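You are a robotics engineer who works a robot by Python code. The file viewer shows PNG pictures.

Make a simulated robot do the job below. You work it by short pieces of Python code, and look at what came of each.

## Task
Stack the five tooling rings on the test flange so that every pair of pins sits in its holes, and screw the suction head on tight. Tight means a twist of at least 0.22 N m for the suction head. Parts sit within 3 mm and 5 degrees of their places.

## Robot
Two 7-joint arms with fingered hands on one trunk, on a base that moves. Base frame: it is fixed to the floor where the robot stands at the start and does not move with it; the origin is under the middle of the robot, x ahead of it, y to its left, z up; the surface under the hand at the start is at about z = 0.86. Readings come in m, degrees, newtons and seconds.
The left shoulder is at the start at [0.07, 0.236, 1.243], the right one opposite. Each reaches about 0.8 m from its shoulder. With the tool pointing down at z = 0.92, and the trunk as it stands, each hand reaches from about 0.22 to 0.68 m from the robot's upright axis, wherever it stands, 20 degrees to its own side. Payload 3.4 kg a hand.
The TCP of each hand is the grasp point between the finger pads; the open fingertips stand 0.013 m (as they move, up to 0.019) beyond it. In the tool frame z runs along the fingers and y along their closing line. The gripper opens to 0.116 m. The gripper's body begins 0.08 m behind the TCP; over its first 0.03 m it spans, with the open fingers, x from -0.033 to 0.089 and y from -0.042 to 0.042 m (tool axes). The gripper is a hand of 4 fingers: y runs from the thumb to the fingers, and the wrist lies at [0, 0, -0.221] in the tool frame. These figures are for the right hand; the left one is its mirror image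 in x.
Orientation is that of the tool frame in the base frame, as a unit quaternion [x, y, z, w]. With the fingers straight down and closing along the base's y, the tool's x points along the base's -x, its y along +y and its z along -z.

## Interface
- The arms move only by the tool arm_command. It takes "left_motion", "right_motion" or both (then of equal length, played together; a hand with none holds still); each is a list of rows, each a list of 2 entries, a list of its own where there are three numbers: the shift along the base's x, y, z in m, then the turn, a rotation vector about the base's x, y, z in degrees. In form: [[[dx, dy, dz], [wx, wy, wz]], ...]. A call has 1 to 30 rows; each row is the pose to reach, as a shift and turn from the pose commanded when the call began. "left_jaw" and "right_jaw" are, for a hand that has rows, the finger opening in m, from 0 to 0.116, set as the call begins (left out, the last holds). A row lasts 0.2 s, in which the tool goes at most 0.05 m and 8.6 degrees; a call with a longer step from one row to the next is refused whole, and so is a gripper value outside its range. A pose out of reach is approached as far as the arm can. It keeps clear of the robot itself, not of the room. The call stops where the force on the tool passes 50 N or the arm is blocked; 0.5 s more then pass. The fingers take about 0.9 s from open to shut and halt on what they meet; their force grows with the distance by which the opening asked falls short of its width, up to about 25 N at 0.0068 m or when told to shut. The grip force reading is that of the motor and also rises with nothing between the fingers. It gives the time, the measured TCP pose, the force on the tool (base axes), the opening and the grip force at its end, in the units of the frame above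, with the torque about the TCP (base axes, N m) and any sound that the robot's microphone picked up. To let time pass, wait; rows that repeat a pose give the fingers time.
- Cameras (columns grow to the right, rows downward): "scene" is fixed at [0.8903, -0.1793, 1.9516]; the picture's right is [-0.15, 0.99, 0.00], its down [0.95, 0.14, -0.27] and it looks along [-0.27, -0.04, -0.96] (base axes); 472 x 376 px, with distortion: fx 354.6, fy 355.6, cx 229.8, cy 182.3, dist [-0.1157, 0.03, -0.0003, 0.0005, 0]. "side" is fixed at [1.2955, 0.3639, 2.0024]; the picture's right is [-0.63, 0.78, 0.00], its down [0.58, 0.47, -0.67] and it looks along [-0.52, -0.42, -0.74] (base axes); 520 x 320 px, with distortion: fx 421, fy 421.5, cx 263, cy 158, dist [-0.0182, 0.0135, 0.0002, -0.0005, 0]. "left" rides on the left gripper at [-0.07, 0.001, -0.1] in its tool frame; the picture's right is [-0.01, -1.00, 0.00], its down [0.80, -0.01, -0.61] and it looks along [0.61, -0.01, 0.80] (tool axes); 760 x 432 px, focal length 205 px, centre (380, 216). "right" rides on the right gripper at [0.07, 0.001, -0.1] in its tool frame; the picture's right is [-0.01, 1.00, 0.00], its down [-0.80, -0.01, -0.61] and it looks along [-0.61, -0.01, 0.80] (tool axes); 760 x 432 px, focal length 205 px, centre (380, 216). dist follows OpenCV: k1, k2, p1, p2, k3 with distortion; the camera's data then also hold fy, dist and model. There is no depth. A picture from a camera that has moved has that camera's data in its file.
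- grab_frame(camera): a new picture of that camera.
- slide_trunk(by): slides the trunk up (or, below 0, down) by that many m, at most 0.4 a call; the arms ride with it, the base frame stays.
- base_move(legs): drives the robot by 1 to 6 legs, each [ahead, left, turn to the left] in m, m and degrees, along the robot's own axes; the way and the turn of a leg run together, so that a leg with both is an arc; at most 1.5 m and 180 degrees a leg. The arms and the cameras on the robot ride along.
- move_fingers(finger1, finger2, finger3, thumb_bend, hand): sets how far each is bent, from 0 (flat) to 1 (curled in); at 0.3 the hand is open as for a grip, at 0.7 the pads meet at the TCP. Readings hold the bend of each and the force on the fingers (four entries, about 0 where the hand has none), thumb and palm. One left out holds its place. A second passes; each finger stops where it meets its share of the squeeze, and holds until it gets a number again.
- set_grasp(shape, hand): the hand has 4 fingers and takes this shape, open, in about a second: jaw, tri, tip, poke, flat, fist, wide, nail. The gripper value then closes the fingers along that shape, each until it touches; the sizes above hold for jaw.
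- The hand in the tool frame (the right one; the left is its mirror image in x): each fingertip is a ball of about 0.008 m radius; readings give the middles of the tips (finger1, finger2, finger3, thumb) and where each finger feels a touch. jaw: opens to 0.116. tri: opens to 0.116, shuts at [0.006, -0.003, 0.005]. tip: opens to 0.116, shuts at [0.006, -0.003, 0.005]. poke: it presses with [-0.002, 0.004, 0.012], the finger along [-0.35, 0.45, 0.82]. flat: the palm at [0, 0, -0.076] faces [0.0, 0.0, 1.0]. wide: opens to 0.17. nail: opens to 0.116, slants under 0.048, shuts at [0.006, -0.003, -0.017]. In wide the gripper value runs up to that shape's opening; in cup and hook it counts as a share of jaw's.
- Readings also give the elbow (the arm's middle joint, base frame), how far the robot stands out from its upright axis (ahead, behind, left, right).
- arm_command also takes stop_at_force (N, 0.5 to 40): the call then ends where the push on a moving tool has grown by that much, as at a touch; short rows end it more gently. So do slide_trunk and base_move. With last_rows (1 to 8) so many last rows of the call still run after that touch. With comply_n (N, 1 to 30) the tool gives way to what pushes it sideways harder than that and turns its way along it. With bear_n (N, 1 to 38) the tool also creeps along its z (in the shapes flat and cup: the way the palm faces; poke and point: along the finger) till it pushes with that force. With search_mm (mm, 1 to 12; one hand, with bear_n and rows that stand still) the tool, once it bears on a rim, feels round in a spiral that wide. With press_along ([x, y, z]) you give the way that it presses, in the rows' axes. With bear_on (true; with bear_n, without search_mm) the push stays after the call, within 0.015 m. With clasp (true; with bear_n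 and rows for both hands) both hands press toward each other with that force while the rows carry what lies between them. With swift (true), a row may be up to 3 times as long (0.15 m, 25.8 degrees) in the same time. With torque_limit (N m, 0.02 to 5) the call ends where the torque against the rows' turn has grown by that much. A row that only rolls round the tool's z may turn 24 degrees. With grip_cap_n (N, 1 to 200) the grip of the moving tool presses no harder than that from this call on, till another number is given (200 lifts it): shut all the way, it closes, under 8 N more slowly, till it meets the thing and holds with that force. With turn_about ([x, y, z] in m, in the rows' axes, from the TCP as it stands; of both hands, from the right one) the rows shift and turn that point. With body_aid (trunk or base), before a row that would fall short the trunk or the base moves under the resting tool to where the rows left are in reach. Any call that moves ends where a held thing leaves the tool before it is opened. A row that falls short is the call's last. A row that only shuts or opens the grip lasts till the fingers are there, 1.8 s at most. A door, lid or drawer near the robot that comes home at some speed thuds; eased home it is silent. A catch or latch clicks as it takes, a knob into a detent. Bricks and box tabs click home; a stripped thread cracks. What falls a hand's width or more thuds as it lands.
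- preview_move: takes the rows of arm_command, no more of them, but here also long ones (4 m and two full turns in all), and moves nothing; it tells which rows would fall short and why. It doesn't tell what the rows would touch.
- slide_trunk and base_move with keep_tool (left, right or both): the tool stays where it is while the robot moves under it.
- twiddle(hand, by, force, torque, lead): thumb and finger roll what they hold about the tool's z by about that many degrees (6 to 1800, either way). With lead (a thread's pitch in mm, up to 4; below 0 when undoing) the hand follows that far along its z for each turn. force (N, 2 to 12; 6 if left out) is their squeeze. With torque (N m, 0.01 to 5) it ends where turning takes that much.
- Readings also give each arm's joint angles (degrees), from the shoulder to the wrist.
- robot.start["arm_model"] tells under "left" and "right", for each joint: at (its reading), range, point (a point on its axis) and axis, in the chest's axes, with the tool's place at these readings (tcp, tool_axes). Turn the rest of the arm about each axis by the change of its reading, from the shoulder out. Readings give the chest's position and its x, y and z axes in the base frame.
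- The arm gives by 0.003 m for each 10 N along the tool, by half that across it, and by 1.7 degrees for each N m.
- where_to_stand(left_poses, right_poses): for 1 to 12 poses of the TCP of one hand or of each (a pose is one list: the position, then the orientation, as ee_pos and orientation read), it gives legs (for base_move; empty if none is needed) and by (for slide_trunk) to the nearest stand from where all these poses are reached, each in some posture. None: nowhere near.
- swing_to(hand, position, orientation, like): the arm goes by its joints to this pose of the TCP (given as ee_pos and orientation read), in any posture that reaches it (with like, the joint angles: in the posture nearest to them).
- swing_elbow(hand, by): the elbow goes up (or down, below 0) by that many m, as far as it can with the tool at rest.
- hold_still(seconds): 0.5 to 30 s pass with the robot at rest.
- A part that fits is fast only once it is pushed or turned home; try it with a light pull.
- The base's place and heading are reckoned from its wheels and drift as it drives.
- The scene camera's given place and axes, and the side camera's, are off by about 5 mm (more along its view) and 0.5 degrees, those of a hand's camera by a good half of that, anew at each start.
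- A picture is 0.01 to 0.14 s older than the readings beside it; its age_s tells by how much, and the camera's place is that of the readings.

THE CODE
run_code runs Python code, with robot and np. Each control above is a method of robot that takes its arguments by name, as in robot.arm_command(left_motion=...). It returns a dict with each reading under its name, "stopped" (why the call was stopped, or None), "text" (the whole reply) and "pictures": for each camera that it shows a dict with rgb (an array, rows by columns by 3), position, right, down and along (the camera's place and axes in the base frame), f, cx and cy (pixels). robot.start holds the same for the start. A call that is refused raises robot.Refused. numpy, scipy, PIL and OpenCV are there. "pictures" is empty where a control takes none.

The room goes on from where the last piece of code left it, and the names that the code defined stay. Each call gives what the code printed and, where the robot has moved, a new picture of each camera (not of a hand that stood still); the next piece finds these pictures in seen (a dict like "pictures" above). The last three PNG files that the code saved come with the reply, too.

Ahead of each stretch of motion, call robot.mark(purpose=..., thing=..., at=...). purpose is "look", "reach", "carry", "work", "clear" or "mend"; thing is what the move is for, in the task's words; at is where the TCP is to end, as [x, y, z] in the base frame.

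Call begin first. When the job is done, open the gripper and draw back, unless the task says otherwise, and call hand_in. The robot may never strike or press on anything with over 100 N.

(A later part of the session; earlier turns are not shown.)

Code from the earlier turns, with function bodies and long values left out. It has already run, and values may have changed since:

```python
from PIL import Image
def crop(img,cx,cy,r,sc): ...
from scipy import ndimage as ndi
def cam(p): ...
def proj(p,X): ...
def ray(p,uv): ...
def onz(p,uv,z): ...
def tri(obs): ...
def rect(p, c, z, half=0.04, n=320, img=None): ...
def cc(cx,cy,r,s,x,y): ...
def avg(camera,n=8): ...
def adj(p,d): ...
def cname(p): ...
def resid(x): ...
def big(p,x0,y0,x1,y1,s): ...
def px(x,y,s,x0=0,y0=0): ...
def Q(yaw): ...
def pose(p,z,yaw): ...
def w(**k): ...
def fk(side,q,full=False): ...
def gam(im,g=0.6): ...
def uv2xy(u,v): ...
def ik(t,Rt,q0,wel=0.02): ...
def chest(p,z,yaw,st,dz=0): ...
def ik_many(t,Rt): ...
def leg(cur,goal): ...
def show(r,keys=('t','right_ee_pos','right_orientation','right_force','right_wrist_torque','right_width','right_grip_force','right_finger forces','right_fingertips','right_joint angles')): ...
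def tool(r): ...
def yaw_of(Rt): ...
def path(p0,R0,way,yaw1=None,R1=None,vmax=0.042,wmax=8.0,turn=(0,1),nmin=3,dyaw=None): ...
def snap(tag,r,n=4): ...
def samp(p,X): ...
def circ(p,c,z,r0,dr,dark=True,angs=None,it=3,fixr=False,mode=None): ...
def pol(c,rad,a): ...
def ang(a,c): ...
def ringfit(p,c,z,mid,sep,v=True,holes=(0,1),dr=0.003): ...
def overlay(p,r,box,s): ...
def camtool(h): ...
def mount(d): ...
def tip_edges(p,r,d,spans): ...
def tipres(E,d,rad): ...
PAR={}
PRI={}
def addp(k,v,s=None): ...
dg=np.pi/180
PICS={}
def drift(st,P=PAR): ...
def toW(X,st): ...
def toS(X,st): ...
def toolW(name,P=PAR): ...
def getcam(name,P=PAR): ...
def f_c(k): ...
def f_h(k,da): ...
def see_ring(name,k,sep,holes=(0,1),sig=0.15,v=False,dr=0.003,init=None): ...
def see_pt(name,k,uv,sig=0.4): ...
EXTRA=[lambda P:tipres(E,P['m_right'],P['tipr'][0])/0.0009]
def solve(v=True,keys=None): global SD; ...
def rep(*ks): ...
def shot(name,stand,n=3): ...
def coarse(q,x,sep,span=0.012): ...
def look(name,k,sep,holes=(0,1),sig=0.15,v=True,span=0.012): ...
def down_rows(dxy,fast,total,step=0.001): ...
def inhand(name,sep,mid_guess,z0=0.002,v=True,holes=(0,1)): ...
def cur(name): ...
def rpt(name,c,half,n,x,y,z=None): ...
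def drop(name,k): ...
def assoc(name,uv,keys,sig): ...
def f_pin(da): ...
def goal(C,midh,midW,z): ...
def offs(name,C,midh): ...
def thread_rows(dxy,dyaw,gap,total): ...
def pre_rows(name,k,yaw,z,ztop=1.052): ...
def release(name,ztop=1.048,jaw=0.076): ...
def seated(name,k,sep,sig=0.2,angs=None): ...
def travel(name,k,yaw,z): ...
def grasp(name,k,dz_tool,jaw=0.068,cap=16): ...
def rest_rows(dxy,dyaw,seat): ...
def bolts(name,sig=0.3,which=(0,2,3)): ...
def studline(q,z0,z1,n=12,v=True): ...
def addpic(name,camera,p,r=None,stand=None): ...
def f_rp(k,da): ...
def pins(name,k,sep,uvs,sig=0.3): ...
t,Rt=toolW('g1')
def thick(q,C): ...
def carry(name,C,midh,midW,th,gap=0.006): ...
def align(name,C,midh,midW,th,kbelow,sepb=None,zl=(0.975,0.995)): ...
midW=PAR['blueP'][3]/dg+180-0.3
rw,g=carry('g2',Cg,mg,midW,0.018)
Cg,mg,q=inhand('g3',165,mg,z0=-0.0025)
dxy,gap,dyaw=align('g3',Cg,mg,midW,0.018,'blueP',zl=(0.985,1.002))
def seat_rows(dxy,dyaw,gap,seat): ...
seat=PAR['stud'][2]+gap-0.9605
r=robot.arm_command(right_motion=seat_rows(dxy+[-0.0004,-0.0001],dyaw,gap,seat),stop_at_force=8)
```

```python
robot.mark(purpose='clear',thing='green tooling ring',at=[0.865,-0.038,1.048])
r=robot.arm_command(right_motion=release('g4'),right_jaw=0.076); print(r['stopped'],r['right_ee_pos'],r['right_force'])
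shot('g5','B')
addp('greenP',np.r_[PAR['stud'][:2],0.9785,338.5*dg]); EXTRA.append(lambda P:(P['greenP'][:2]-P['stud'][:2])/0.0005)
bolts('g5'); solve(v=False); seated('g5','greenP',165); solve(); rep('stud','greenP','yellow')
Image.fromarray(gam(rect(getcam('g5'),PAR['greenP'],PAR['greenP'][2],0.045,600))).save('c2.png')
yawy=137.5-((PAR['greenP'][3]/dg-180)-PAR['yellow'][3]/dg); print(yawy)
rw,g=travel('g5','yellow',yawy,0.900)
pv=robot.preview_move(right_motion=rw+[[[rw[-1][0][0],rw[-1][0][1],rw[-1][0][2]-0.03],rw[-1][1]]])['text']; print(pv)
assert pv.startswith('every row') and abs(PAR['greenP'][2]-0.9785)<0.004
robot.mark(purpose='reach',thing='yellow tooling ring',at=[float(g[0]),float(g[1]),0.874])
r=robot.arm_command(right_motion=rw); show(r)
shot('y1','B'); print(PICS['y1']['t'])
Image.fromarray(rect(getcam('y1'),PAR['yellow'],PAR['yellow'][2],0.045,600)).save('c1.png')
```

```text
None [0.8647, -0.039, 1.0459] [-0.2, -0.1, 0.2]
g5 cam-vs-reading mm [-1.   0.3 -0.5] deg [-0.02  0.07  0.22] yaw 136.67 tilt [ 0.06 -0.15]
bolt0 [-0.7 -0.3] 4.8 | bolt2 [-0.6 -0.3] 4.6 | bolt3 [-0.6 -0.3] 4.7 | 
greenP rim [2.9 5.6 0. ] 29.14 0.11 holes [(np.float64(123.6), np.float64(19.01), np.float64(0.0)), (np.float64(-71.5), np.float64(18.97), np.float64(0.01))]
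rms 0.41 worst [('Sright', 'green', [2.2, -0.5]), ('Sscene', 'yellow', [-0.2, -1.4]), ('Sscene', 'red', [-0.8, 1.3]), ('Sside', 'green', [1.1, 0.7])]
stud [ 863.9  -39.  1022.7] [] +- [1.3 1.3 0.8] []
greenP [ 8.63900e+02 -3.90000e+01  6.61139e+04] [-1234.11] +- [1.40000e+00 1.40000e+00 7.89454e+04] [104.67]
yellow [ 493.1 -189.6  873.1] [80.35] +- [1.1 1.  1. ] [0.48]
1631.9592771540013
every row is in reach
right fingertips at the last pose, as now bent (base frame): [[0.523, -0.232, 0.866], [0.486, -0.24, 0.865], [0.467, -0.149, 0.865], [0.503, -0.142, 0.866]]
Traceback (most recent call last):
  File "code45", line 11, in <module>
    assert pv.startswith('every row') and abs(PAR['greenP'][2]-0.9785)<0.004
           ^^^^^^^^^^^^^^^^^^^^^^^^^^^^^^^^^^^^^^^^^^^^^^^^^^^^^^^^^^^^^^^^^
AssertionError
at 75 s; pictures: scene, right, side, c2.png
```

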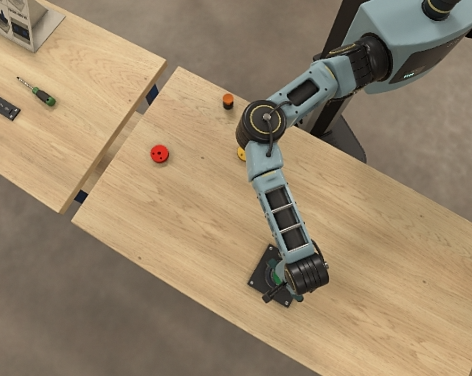

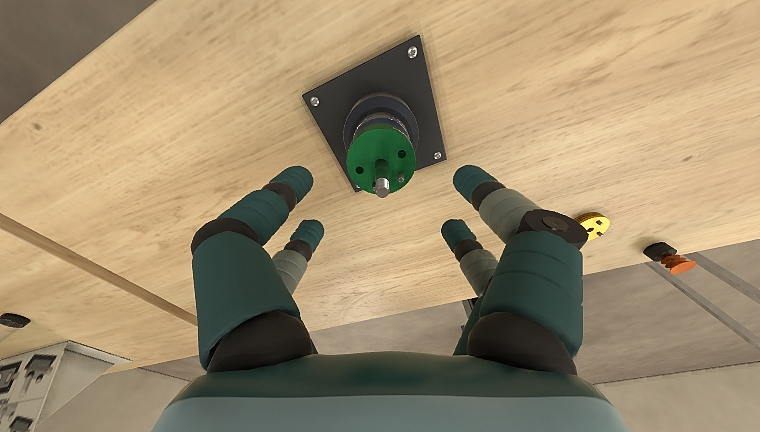

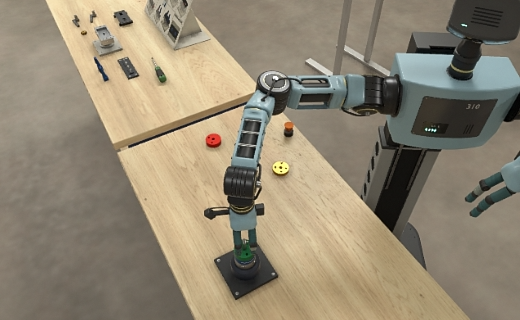

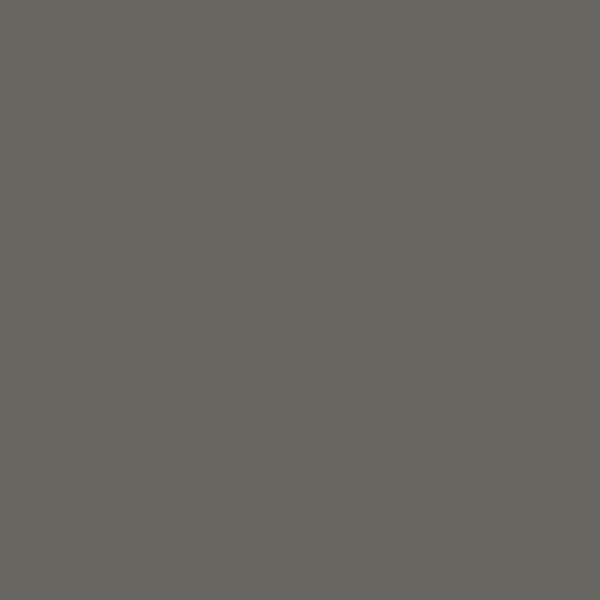

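```python
drop('g5','greenP'); PAR['greenP']=np.r_[PAR['stud'][:2],0.9785,338.5*dg]; PRI['greenP']=(PAR['greenP'].copy(),np.array([.01,.01,.01,10*dg]))
seated('g5','greenP',165,angs=list(range(175,285,5))+list(range(365,465,5))); solve(); rep('stud','greenP','yellow')
Image.fromarray(gam(rect(getcam('g5'),PAR['greenP'],PAR['greenP'][2],0.045,600))).save('c2.png')
yawy=137.5-((PAR['greenP'][3]/dg-180)-PAR['yellow'][3]/dg); print(yawy)
rw,g=travel('g5','yellow',yawy,0.900)
pv=robot.preview_move(right_motion=rw+[[[rw[-1][0][0],rw[-1][0][1],rw[-1][0][2]-0.03],rw[-1][1]]])['text']; print(pv)
assert pv.startswith('every row') and abs(PAR['greenP'][2]-0.9785)<0.004 and abs(yawy-59)<4
robot.mark(purpose='reach',thing='yellow tooling ring',at=[float(g[0]),float(g[1]),0.874])
r=robot.arm_command(right_motion=rw); show(r)
shot('y1','B'); print(PICS['y1']['t'])
Image.fromarray(rect(getcam('y1'),PAR['yellow'],PAR['yellow'][2],0.045,600)).save('c1.png')
```

```text
greenP rim [ 0.8 -0.4  0. ] 29.11 0.24 holes [(np.float64(-105.8), np.float64(18.82), np.float64(0.05)), (np.float64(62.5), np.float64(19.11), np.float64(0.08))]
rms 0.42 worst [('Sright', 'green', [2.2, -0.5]), ('g5', 'greenP', [0.2, 1.8]), ('Sscene', 'yellow', [-0.2, -1.4]), ('Sscene', 'red', [-0.8, 1.3])]
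stud [ 863.9  -39.  1022.7] [] +- [1.3 1.3 0.8] []
greenP [864.  -38.9 977.8] [338.28] +- [1.3 1.3 1.3] [0.41]
yellow [ 493.1 -189.6  873.1] [80.35] +- [1.1 0.9 1. ] [0.48]
59.57461826583102
every row is in reach
right fingertips at the last pose, as now bent (base frame): [[0.446, -0.184, 0.866], [0.465, -0.151, 0.865], [0.544, -0.198, 0.865], [0.526, -0.229, 0.866]]
stopped: None
  t 78.6
  right_ee_pos [0.4941, -0.1899, 0.9004]
  right_orientation [-0.496, 0.868, -0.001, -0.002]
  right_force [-0.3, -0.5, 0.3]
  right_wrist_torque [-0.01, 0.03, 0.03]
  right_width 0.0746
  right_grip_force 0.1
  right_finger forces [0.0, 0.0, 0.0, 0.0, 0.0, 0.0]
  right_fingertips [[0.0181, 0.046, 0.0042], [-0.0197, 0.0463, 0.0046], [-0.0192, -0.046, 0.0052], [0.0188, -0.0462, 0.0034]]
  right_joint angles [-58.0, -5.0, 70.1, 137.1, -127.8, 99.2, 20.5]
y1 cam-vs-reading mm [ 0.7 -2.  -0.4] deg [0.18 0.05 0.05] yaw 59.49 tilt [-0.14 -0.21]
[ 0.49483807 -0.19194257  0.90003927]
at 79 s; pictures: scene, right, side, c2.png, c1.png
```

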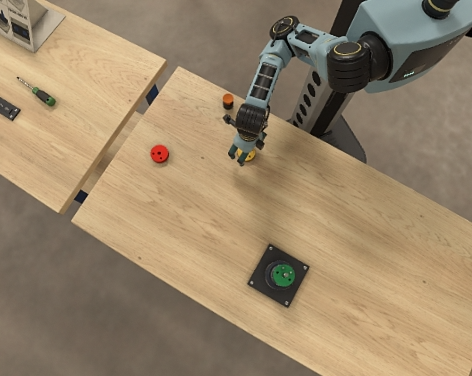

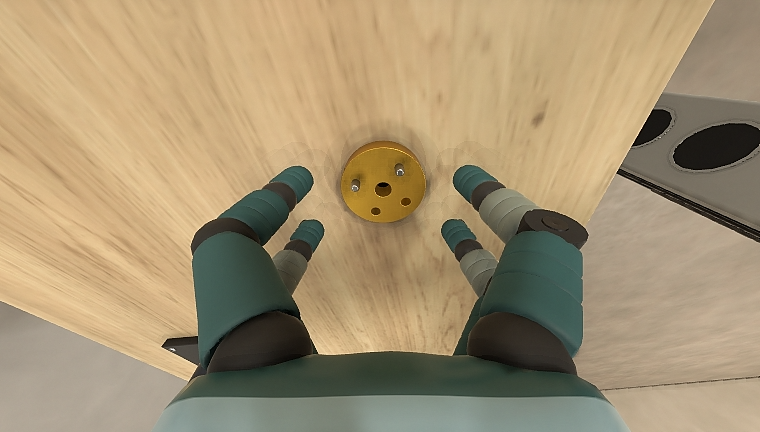

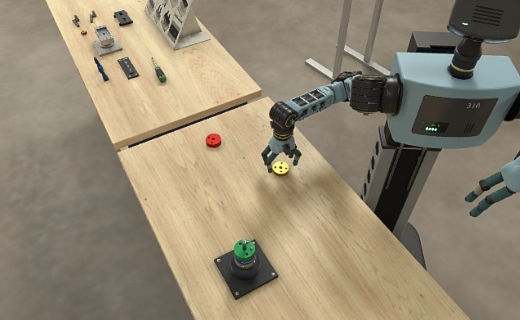

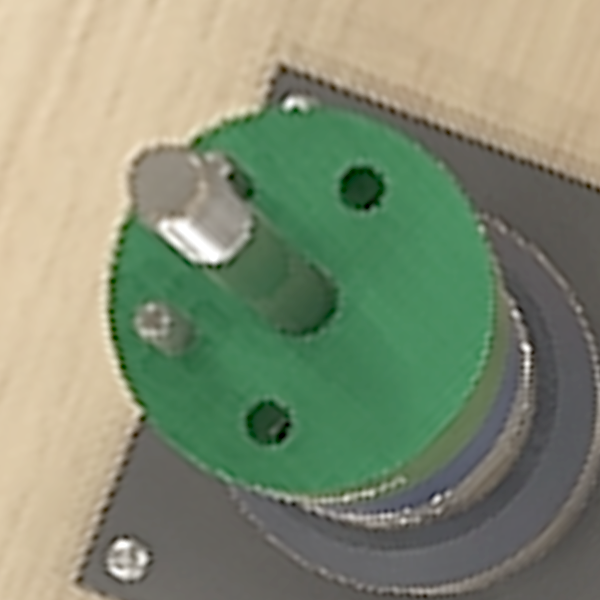

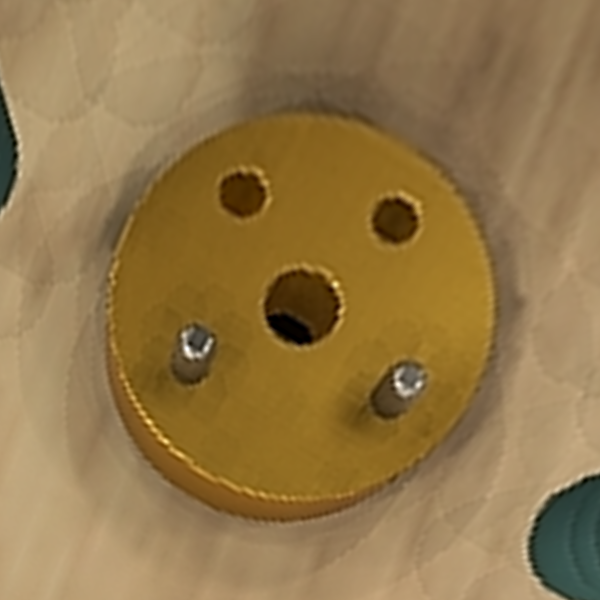

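```python
print('elbow',r['right_elbow'])
look('y1','yellow',75); solve(); rep('yellow','n_y1')
t,Rt=toolW('y1'); print('ring in tool',(Rt.T@(PAR['yellow'][:3]-t)*1000).round(1))
assert np.linalg.norm((PAR['yellow'][:3]-t)[:2])<0.005 and r['right_elbow'][2]>1.0
r=grasp('y1','yellow',0.0); show(r); print(r.get('right_touch'),r['right_elbow'])
shot('y2','B'); Cy,my,q=inhand('y2',75,(PAR['yellow'][3]/dg-59.5)%360,z0=0.0); print(thick(q,Cy))
```

```text
elbow [0.1979, -0.1147, 1.0896]
y1 yellow coarse shift mm [ 0.2 -1.8] 0.0
   hole 0 ang 42.78 rad 19.06 r 3.45 e 0.07
   hole 1 ang 117.70 rad 19.08 r 3.45 e 0.08
  centre [ 0.4934 -0.1907  0.8731] r 5.66 e 0.07 mid 80.24 rad 19.07
rms 0.42 worst [('Sright', 'green', [2.2, -0.5]), ('g5', 'greenP', [0.2, 1.8]), ('Sscene', 'yellow', [-0.3, -1.4]), ('Sscene', 'red', [-0.8, 1.3])]
yellow [ 493.  -189.6  873.1] [80.31] +- [1.  0.9 0.9] [0.33]
n_y1 [-0.2  0.7  0.2] [0. 0. 0.] +- [0.6 0.6 0.7] [0.1 0.1 0.1]
ring in tool [-0.5  0.4 27.1]
shift [-0.0002  0.0006 -0.0271]
None [0.4962, -0.1905, 0.8726] [0.0, -0.7, 0.1] [0.0, 0.1, 0.0, 0.1, 0.0, 0.1]
stopped: None
  t 81.6
  right_ee_pos [0.4958, -0.191, 0.8727]
  right_orientation [-0.495, 0.869, 0.0, -0.001]
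  right_force [-0.3, -0.1, 0.2]
  right_wrist_torque [0.05, -0.04, -0.04]
  right_width 0.0419
  right_grip_force 15.6
  right_finger forces [14.6, 15.7, 14.6, 0.0, 14.1, 0.0]
  right_fingertips [[0.0188, 0.0288, 0.0042], [-0.0196, 0.0285, 0.0037], [-0.0183, -0.027, 0.0032], [0.0187, -0.0285, 0.0034]]
  right_joint angles [-57.1, -5.8, 65.9, 134.1, -131.7, 95.3, 19.4]
[[0.0167, 0.0249, 0.004], [-0.016, 0.0244, 0.0042], [-0.016, -0.0233, 0.005], [0.016, -0.0244, 0.0037]] [0.2021, -0.1099, 1.0875]
y2 cam-vs-reading mm [ 0.6  0.6 -0.7] deg [ 0.05 -0.05  0.24] yaw 59.33 tilt [-0.1  -0.06]
   hole 0 ang -16.46 rad 19.25 r 3.45 e 0.08
   hole 1 ang 58.60 rad 19.16 r 3.44 e 0.06
  centre [-0.001   0.0008 -0.    ] r 5.74 e 0.07 mid 21.07 rad 19.20
  in hand (fwd,left,up) mm [-1.42  0.77  0.58] mid 21.07
[(np.float64(28.4), np.float64(-1.4)), (np.float64(29.0), np.float64(0.0)), (np.float64(33.95), np.float64(13.5))]
at 82 s; pictures: scene, right, side
```

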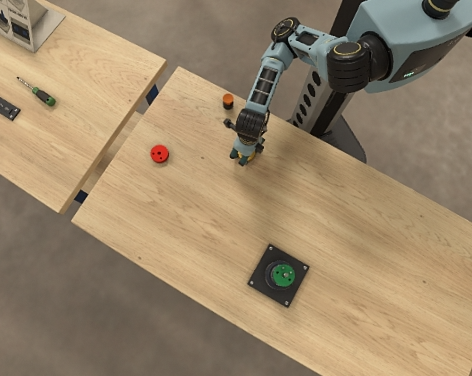

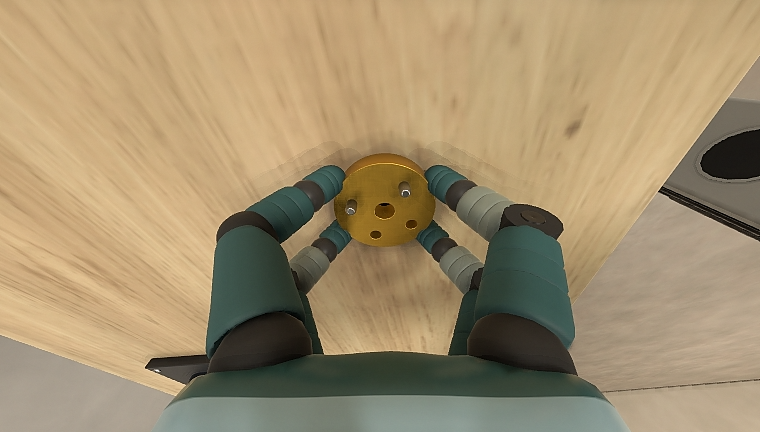

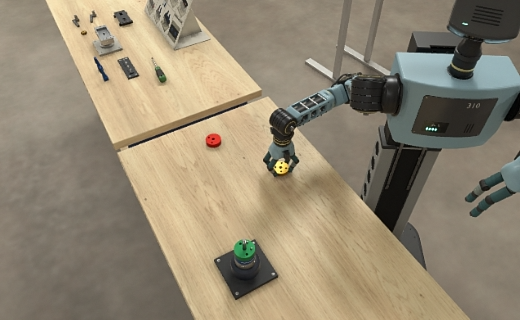

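```python
midW=PAR['greenP'][3]/dg-180
rw,g=carry('y2',Cy,my,midW,0.014)
robot.mark(purpose='carry',thing='yellow tooling ring',at=[float(g[0]),float(g[1]),0.992])
r=robot.arm_command(right_motion=rw); show(r)
shot('y3','B'); Cy,my,q=inhand('y3',75,my,z0=-0.001)
dxy,gap,dyaw=align('y3',Cy,my,midW,0.014,'greenP',zl=(0.998,1.006))
Image.fromarray(big(PICS['y3']['p'],290,40,480,260,4)).save('c3.png')
Image.fromarray(big(PICS['Ly3']['p'],630,90,760,200,7)).save('c2.png')
```

```text
18 every row is in reach
right fingertips at the last pose, as now bent (base frame): [[0.857, -0.071, 1.039], [0.83, -0.044, 1.039], [0.867, -0.004, 1.039], [0.896, -0.029, 1.039]]
stopped: None
  t 86.0
  right_ee_pos [0.863, -0.0367, 1.0432]
  right_orientation [0.931, -0.364, 0.0, 0.0]
  right_force [0.4, 0.0, -1.0]
  right_wrist_torque [0.03, 0.0, 0.0]
  right_width 0.0411
  right_grip_force 15.5
  right_finger forces [16.0, 15.6, 15.4, 0.0, 15.7, 0.0]
  right_fingertips [[0.0188, 0.0288, 0.0042], [-0.0196, 0.0285, 0.0037], [-0.0195, -0.0254, 0.0044], [0.0187, -0.0285, 0.0034]]
  right_joint angles [-50.6, 97.3, 49.7, 80.1, -85.4, 89.6, -16.2]
y3 cam-vs-reading mm [-1.2  2.2 -0.7] deg [-0.04  0.08  0.07] yaw 137.29 tilt [0. 0.]
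   hole 0 ang -16.32 rad 19.01 r 3.54 e 0.07
   hole 1 ang 58.86 rad 18.85 r 3.45 e 0.07
  centre [-0.0017  0.0008  0.001 ] r 5.66 e 0.12 mid 21.27 rad 18.93
  in hand (fwd,left,up) mm [-1.12  0.8   0.2 ] mid 21.27
bolt0 [-0.7  1.7] 4.7 | bolt2 [-0.7  1.3] 4.5 | bolt3 [-0.8  1.6] 4.7 | 
right cam: shift mm [ 1.81 -1.23] gap mm 6.3 turn -0.15 tilt [-0.06 -0.08]
left cam: ring along [0.92 0.4 ] -0.7 (r 5.1 e 0.18, stud sd 0.29)  right cam: -1.16
at 86 s; pictures: scene, right, side, c3.png, c2.png
```

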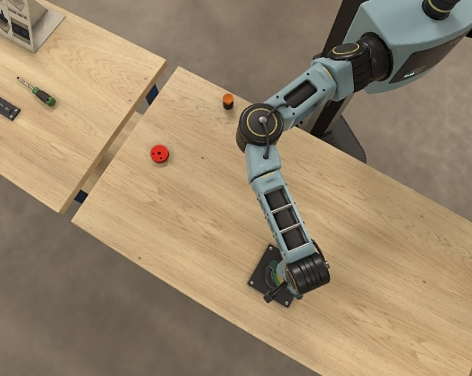

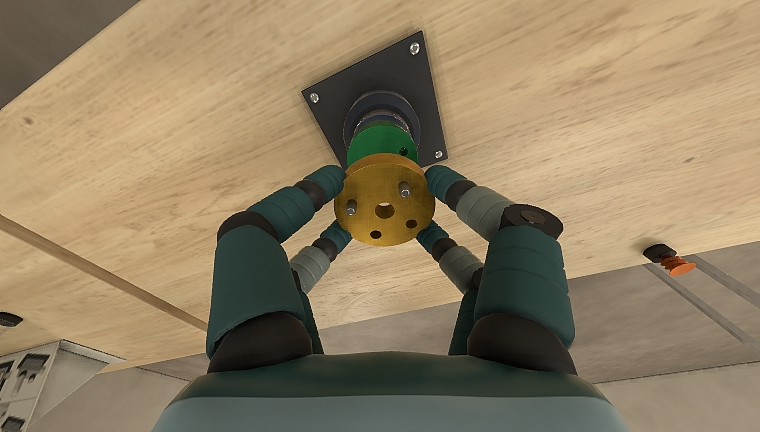

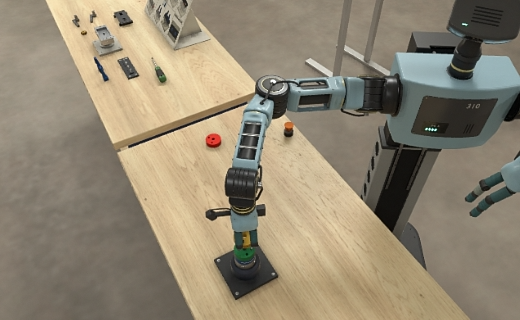

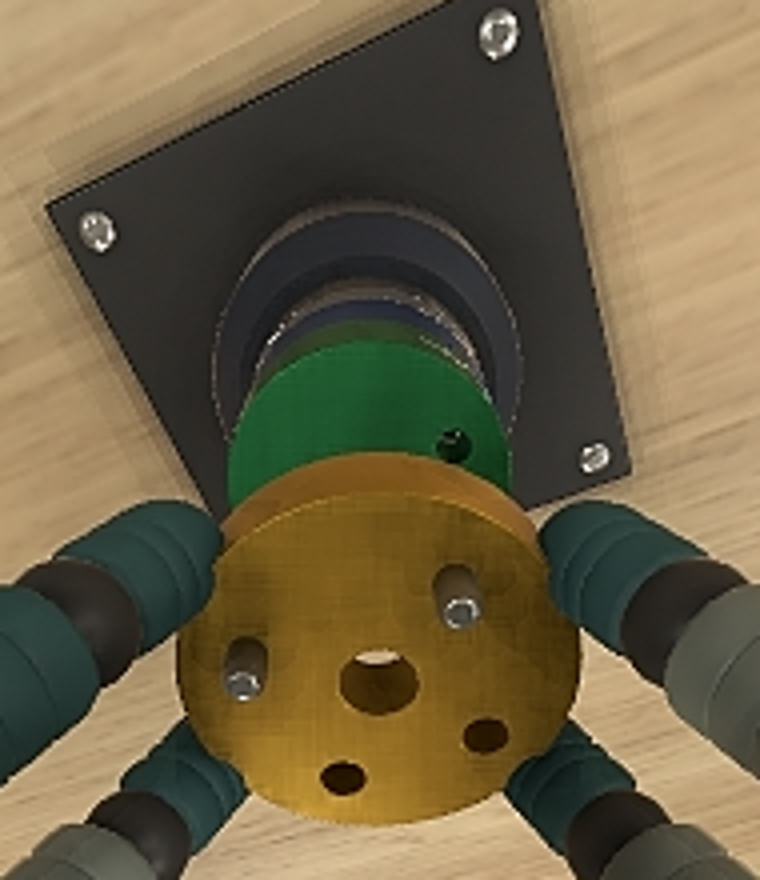

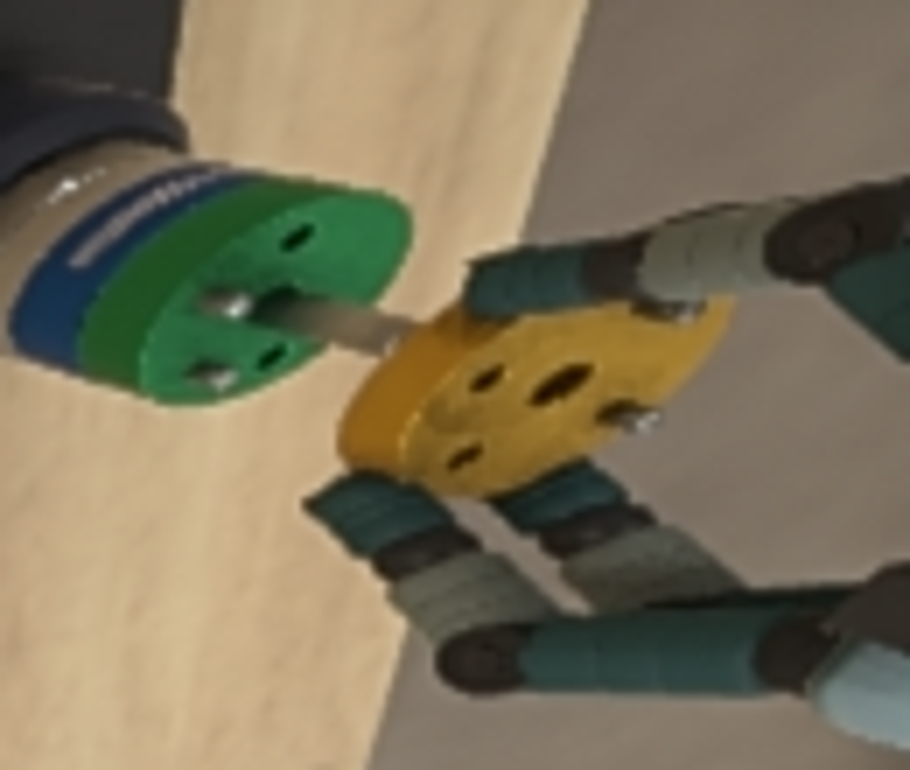

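```python
seat=PAR['stud'][2]+gap-0.9785; print(seat)
r=robot.arm_command(right_motion=seat_rows(dxy+[-0.0005,-0.0001],dyaw,gap,seat),stop_at_force=8); show(r)
shot('y4','B'); print(PICS['y4']['t'],'went down',PICS['y3']['t'][2]-PICS['y4']['t'][2])
Image.fromarray(big(avg('left',3),590,75,720,185,7)).save('c2.png')
Image.fromarray(gam(big(PICS['y4']['p'],290,100,480,320,4))).save('c3.png')
```

```text
0.050450202040655534
stopped: None
  t 90.5
  right_ee_pos [0.8657, -0.0382, 0.9939]
  right_orientation [0.931, -0.365, 0.001, 0.0]
  right_force [-1.5, 0.4, 4.9]
  right_wrist_torque [0.01, -0.02, 0.02]
  right_width 0.0411
  right_grip_force 15.9
  right_finger forces [16.5, 17.7, 16.3, 0.0, 16.4, 0.1]
  right_fingertips [[0.0188, 0.0288, 0.0042], [-0.0192, 0.0272, 0.0039], [-0.0187, -0.0261, 0.0054], [0.0187, -0.0285, 0.0034]]
  right_joint angles [-50.6, 99.5, 38.2, 78.8, -81.5, 78.7, -17.2]
y4 cam-vs-reading mm [-1.9  0.6 -1.2] deg [-0.02  0.2   0.17] yaw 137.18 tilt [ 0.11 -0.04]
[ 0.86381369 -0.03761259  0.99272031] went down 0.04981869810370654
at 91 s; pictures: scene, right, side, c2.png, c3.png
```

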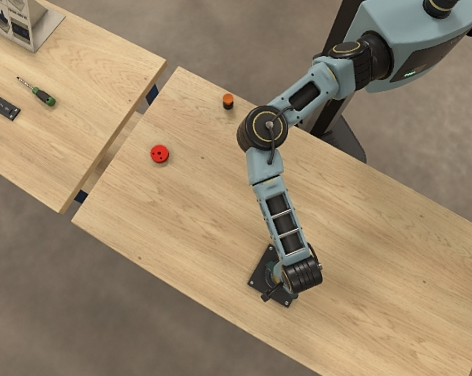

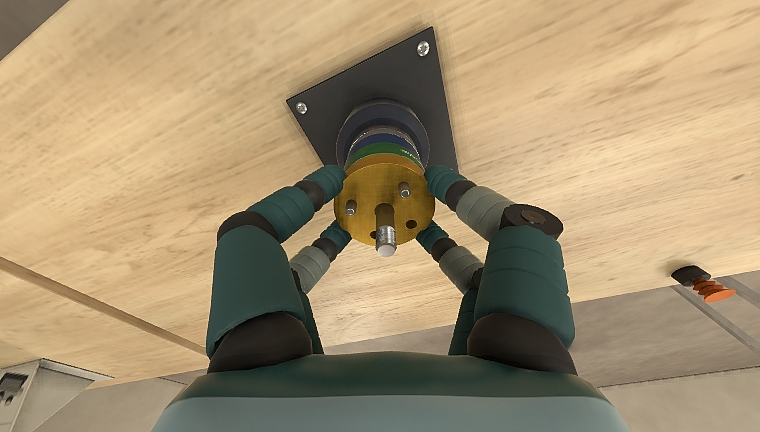

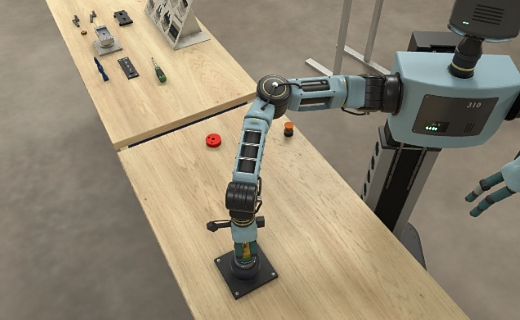

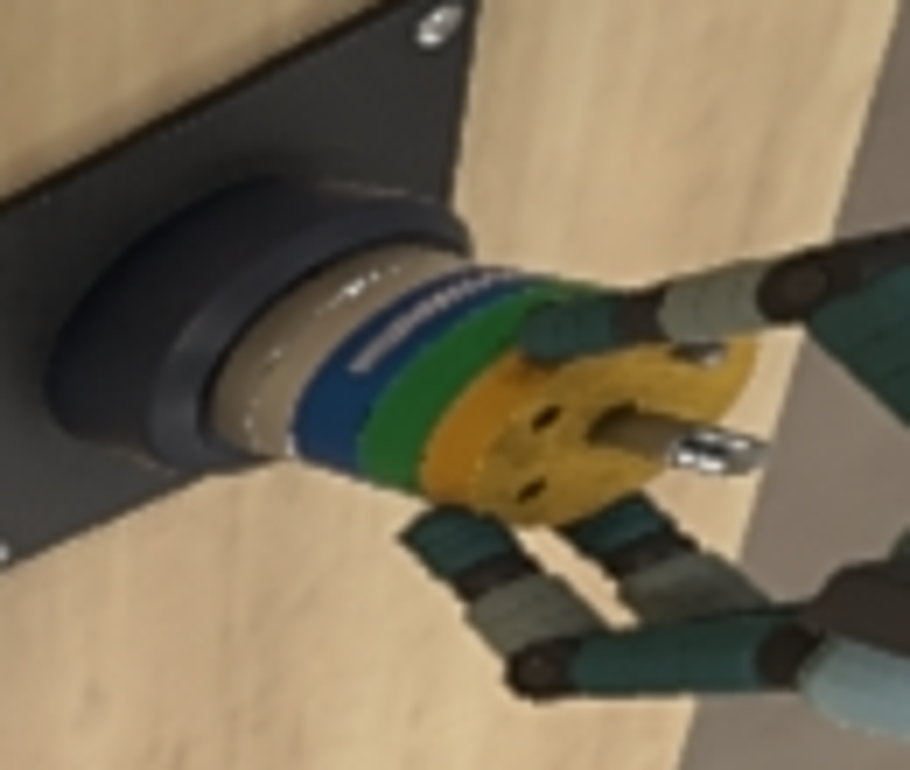

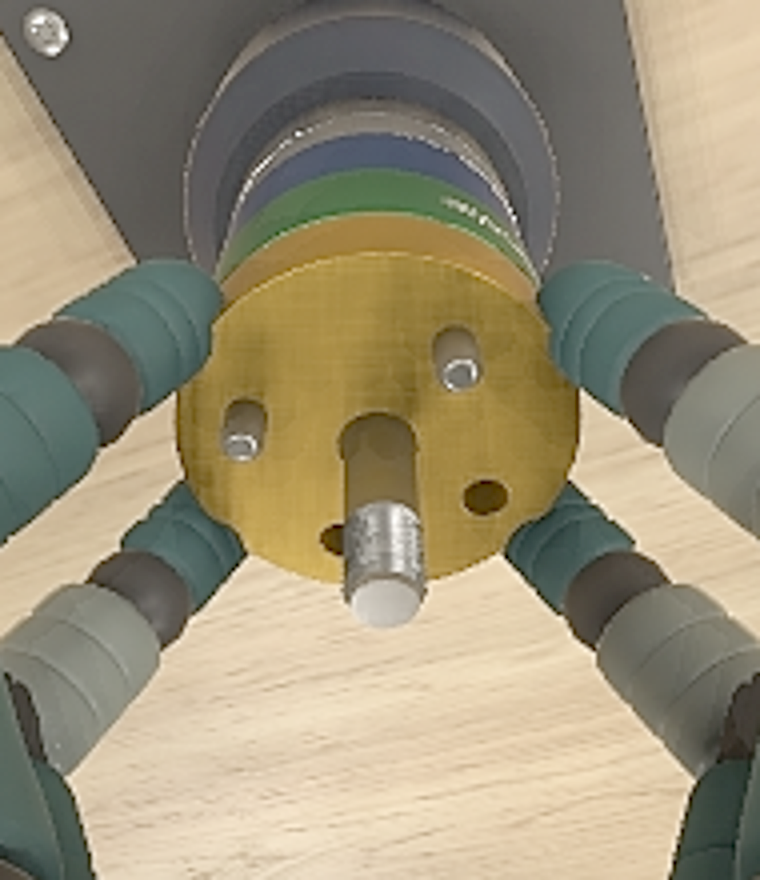

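```python
robot.mark(purpose='clear',thing='yellow tooling ring',at=[0.865,-0.038,1.048])
r=robot.arm_command(right_motion=release('y4'),right_jaw=0.076); print(r['stopped'],r['right_ee_pos'],r['right_force'])
shot('y5','B')
addp('yellowP',np.r_[PAR['stud'][:2],0.9925,158.4*dg],[.01,.01,.01,10*dg]); EXTRA.append(lambda P:(P['yellowP'][:2]-P['stud'][:2])/0.0005)
bolts('y5'); solve(v=False); seated('y5','yellowP',75,angs=list(range(175,285,5))+list(range(365,465,5))); solve(); rep('stud','yellowP','red')
YX=PAR['yellowP'].copy()
Image.fromarray(gam(rect(getcam('y5'),YX,YX[2],0.045,720))).save('c2.png')
yawr=137.5-((PAR['yellowP'][3]/dg-180)-PAR['red'][3]/dg); print(yawr)
rw,g=travel('y5','red',yawr,0.903)
pv=robot.preview_move(right_motion=rw+[[[rw[-1][0][0],rw[-1][0][1],rw[-1][0][2]-0.03],rw[-1][1]]])['text']; print(pv)
assert pv.startswith('every row') and abs(PAR['yellowP'][2]-0.9925)<0.004 and abs(yawr-134.5)<4
robot.mark(purpose='reach',thing='red tooling ring',at=[float(g[0]),float(g[1]),0.875])
r=robot.arm_command(right_motion=rw); show(r); print(r['right_elbow'])
shot('r1','B'); print(PICS['r1']['t'])
Image.fromarray(rect(getcam('r1'),PAR['red'],PAR['red'][2],0.045,600)).save('c1.png')
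```

```text
None [0.8632, -0.0378, 1.0462] [0.4, -0.4, 0.3]
y5 cam-vs-reading mm [ 0.4  1.2 -1.9] deg [0.05 0.16 0.21] yaw 137.18 tilt [ 0.06 -0.15]
bolt0 [ 1.2 -0. ] 4.7 | bolt2 [0.7 0.2] 4.4 | bolt3 [1.  0.1] 4.6 | 
yellowP rim [ 0.9 -0.3  0. ] 29.03 0.1 holes [(np.float64(121.3), np.float64(19.27), np.float64(0.11)), (np.float64(-164.4), np.float64(19.22), np.float64(0.09))]
rms 0.42 worst [('Sright', 'green', [2.2, -0.5]), ('g5', 'greenP', [0.2, 1.8]), ('Sscene', 'yellow', [-0.3, -1.4]), ('Sscene', 'red', [-0.8, 1.3])]
stud [ 863.7  -38.6 1022.7] [] +- [1.2 1.2 0.8] []
yellowP [864.  -38.7 991.8] [158.51] +- [1.3 1.3 1.2] [0.55]
red [ 540.9 -468.9  877.1] [-24.53] +- [1.  0.9 0.9] [0.41]
134.46467148053182
every row is in reach
right fingertips at the last pose, as now bent (base frame): [[0.525, -0.517, 0.869], [0.499, -0.49, 0.869], [0.564, -0.425, 0.869], [0.59, -0.452, 0.869]]
stopped: None
  t 98.8
  right_ee_pos [0.5453, -0.4714, 0.9037]
  right_orientation [0.922, -0.387, 0.0, -0.001]
  right_force [0.9, -0.4, 0.2]
  right_wrist_torque [0.01, 0.01, -0.01]
  right_width 0.0758
  right_grip_force 0.2
  right_finger forces [0.0, 0.1, 0.1, 0.1, 0.0, 0.0]
  right_fingertips [[0.0194, 0.046, 0.0051], [-0.0191, 0.045, 0.0048], [-0.0185, -0.0462, 0.0045], [0.019, -0.0456, 0.0045]]
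  right_joint angles [-53.0, 36.6, 89.3, 60.2, -126.3, 93.5, -93.3]
[0.3559, -0.2271, 1.1239]
r1 cam-vs-reading mm [-2.   1.3  0.8] deg [0.1  0.14 0.19] yaw 134.46 tilt [0.04 0.11]
[ 0.54327265 -0.47011866  0.90445563]
at 99 s; pictures: scene, right, side, c2.png, c1.png
```

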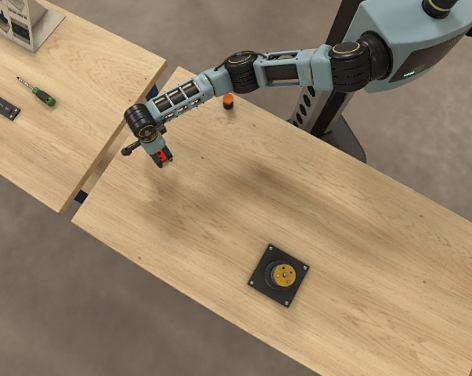

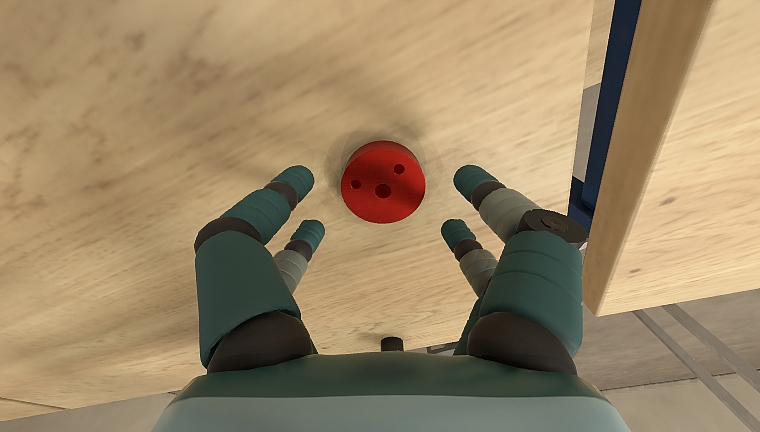

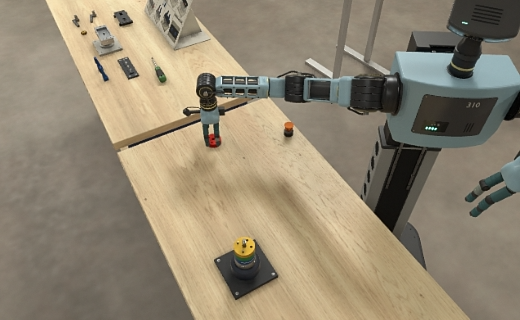

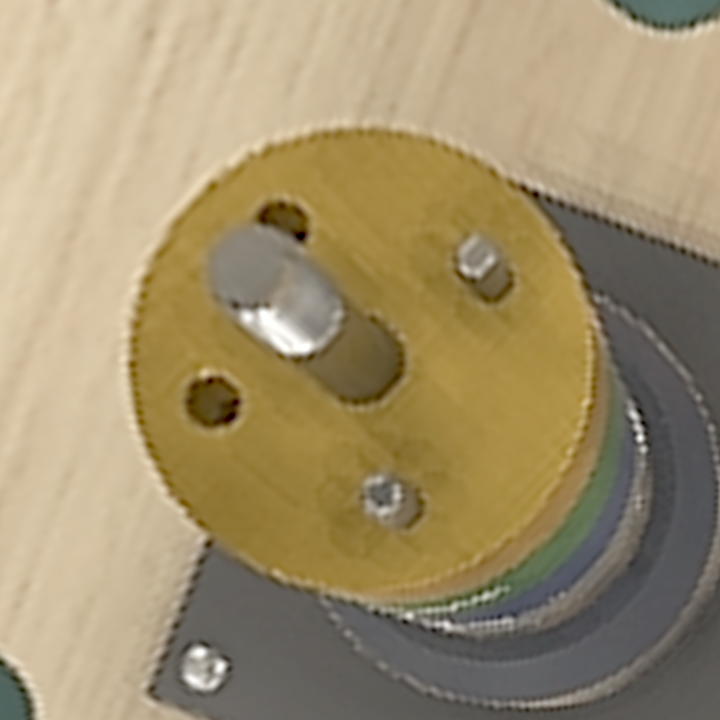

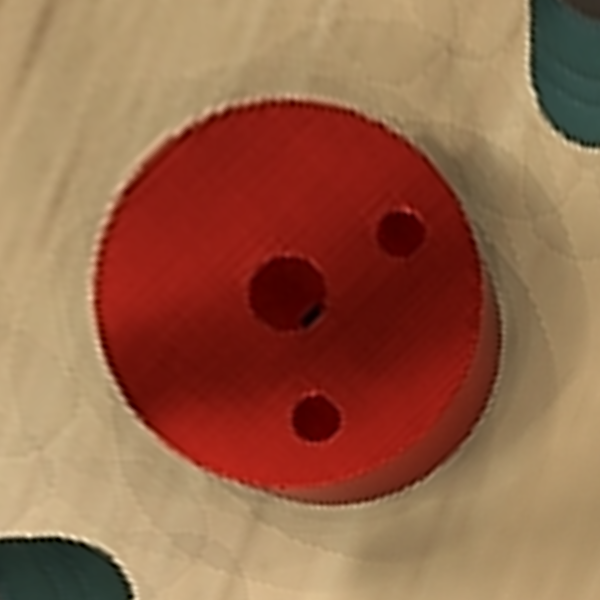

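```python
look('r1','red',105); solve(); rep('red','n_r1')
t,Rt=toolW('r1'); print('ring in tool',(Rt.T@(PAR['red'][:3]-t)*1000).round(1))
assert np.linalg.norm((PAR['red'][:3]-t)[:2])<0.005
r=grasp('r1','red',-0.0015); show(r); print(r.get('right_touch'),r['right_elbow'])
shot('r2','B'); Cr,mr,q=inhand('r2',105,(PAR['red'][3]/dg-134.5)%360,z0=-0.0015); print(thick(q,Cr))
```

```text
r1 red coarse shift mm [-2.2  0.7] 0.0
   hole 0 ang -77.26 rad 19.31 r 3.54 e 0.09
   hole 1 ang 27.93 rad 19.10 r 3.51 e 0.06
  centre [ 0.5391 -0.468   0.8771] r 5.71 e 0.11 mid -24.67 rad 19.20
rms 0.41 worst [('Sright', 'green', [2.2, -0.5]), ('g5', 'greenP', [0.2, 1.8]), ('Sscene', 'yellow', [-0.3, -1.4]), ('Sscene', 'red', [-0.8, 1.3])]
red [ 540.9 -469.   877.3] [-24.59] +- [1.  0.9 0.8] [0.29]
n_r1 [ 1.1 -0.3 -0.6] [-0.01 -0.    0.  ] +- [0.6 0.6 0.6] [0.1 0.1 0.1]
ring in tool [-1.5  0.4 26.6]
shift [-0.0014  0.0008 -0.0281]
None [0.5432, -0.4704, 0.8761] [-0.1, 0.6, -0.2] [0.1, 0.0, 0.1, 0.1, 0.1, 0.1]
stopped: None
  t 101.9
  right_ee_pos [0.5431, -0.4704, 0.8758]
  right_orientation [0.922, -0.387, 0.0, -0.001]
  right_force [-0.8, 0.4, 0.8]
  right_wrist_torque [-0.01, 0.01, 0.01]
  right_width 0.0407
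  right_grip_force 15.9
  right_finger forces [13.7, 13.5, 12.7, 0.0, 13.8, 0.0]
  right_fingertips [[0.0191, 0.0285, 0.005], [-0.0187, 0.0292, 0.0047], [-0.019, -0.0278, 0.0041], [0.0192, -0.0268, 0.0037]]
  right_joint angles [-51.1, 36.3, 86.0, 57.2, -126.6, 89.6, -94.4]
[[0.0157, 0.0241, 0.0058], [-0.0157, 0.0244, 0.0043], [-0.016, -0.0225, 0.0039], [0.0164, -0.0233, 0.0041]] [0.3635, -0.2228, 1.1187]
r2 cam-vs-reading mm [ 0.2  0.8 -0.8] deg [0.03 0.03 0.21] yaw 134.46 tilt [0.04 0.11]
   hole 0 ang 147.71 rad 19.28 r 3.56 e 0.04
   hole 1 ang -106.95 rad 19.17 r 3.53 e 0.09
  centre [0.0009 0.0008 0.0015] r 5.75 e 0.06 mid 200.38 rad 19.22
  in hand (fwd,left,up) mm [0.41 0.79 2.1 ] mid 200.38
[(np.float64(28.85), np.float64(-0.3)), (np.float64(35.85), np.float64(18.5))]
at 102 s; pictures: scene, right, side
```

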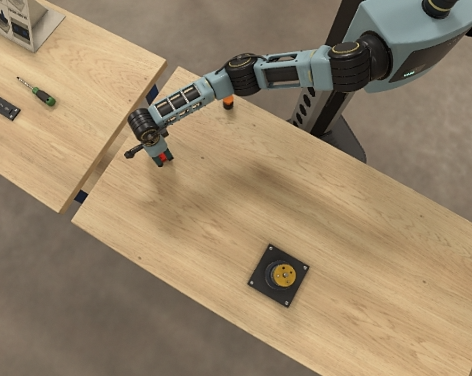

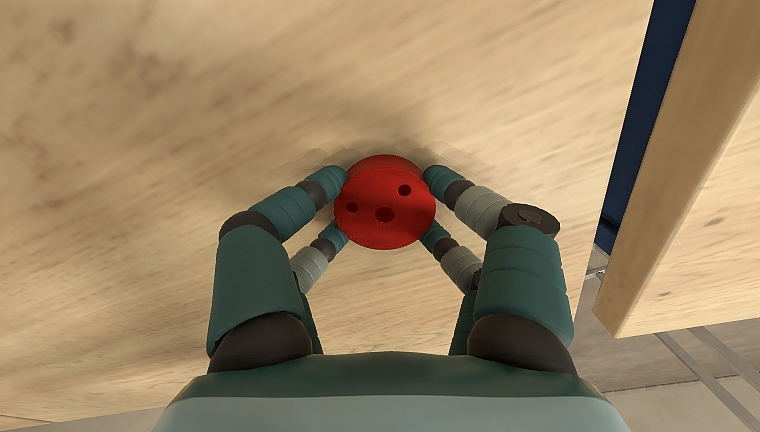

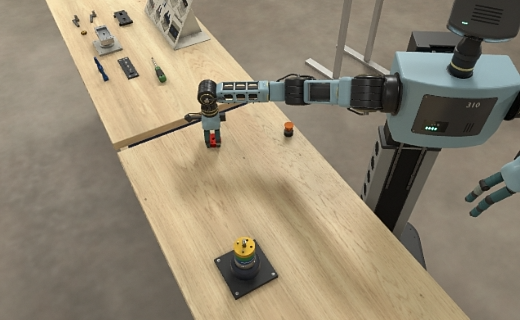

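```python
midW=PAR['yellowP'][3]/dg+180
rw,g=carry('r2',Cr,mr,midW,0.018)
robot.mark(purpose='carry',thing='red tooling ring',at=[float(g[0]),float(g[1]),1.008])
r=robot.arm_command(right_motion=rw); show(r)
shot('r3','B'); Cr,mr,q=inhand('r3',105,mr,z0=-0.0025)
dxy,gap,dyaw=align('r3',Cr,mr,midW,0.018,'yellowP',zl=(1.003,1.008))
Image.fromarray(big(PICS['r3']['p'],290,40,480,260,4)).save('c3.png')
Image.fromarray(big(PICS['Lr3']['p'],630,90,760,200,7)).save('c2.png')
```

```text
21 every row is in reach
right fingertips at the last pose, as now bent (base frame): [[0.861, -0.072, 1.041], [0.832, -0.047, 1.041], [0.87, -0.005, 1.042], [0.898, -0.031, 1.042]]
stopped: None
  t 107.6
  right_ee_pos [0.8651, -0.0379, 1.0462]
  right_orientation [0.933, -0.36, 0.001, 0.001]
  right_force [0.7, 0.0, -0.4]
  right_wrist_torque [0.02, 0.0, 0.0]
  right_width 0.0404
  right_grip_force 16.4
  right_finger forces [17.0, 15.8, 16.2, 0.0, 16.8, 0.0]
  right_fingertips [[0.0197, 0.0284, 0.0042], [-0.0193, 0.0285, 0.0035], [-0.0195, -0.0274, 0.0031], [0.0192, -0.0268, 0.0037]]
  right_joint angles [-46.5, 98.0, 44.3, 79.4, -84.4, 88.5, -17.4]
r3 cam-vs-reading mm [ 0.3 -0.3 -1.7] deg [-0.05  0.12  0.13] yaw 137.8 tilt [ 0.07 -0.15]
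   hole 0 ang 148.30 rad 19.06 r 3.51 e 0.05
   hole 1 ang -106.64 rad 19.00 r 3.51 e 0.08
  centre [0.0001 0.0005 0.0025] r 5.70 e 0.05 mid 200.83 rad 19.03
  in hand (fwd,left,up) mm [0.32 0.47 2.16] mid 200.83
bolt0 [0.5 0.4] 4.7 | bolt2 [0.3 0. ] 4.3 | bolt3 [0.4 0.2] 4.6 | 
right cam: shift mm [0.06 0.15] gap mm 6.1 turn -0.1 tilt [-0.06 -0.21]
left cam: ring along [0.92 0.4 ] -0.4 (r 5.3 e 0.21, stud sd 0.06)  right cam: -0.11
at 108 s; pictures: scene, right, side, c3.png, c2.png
```

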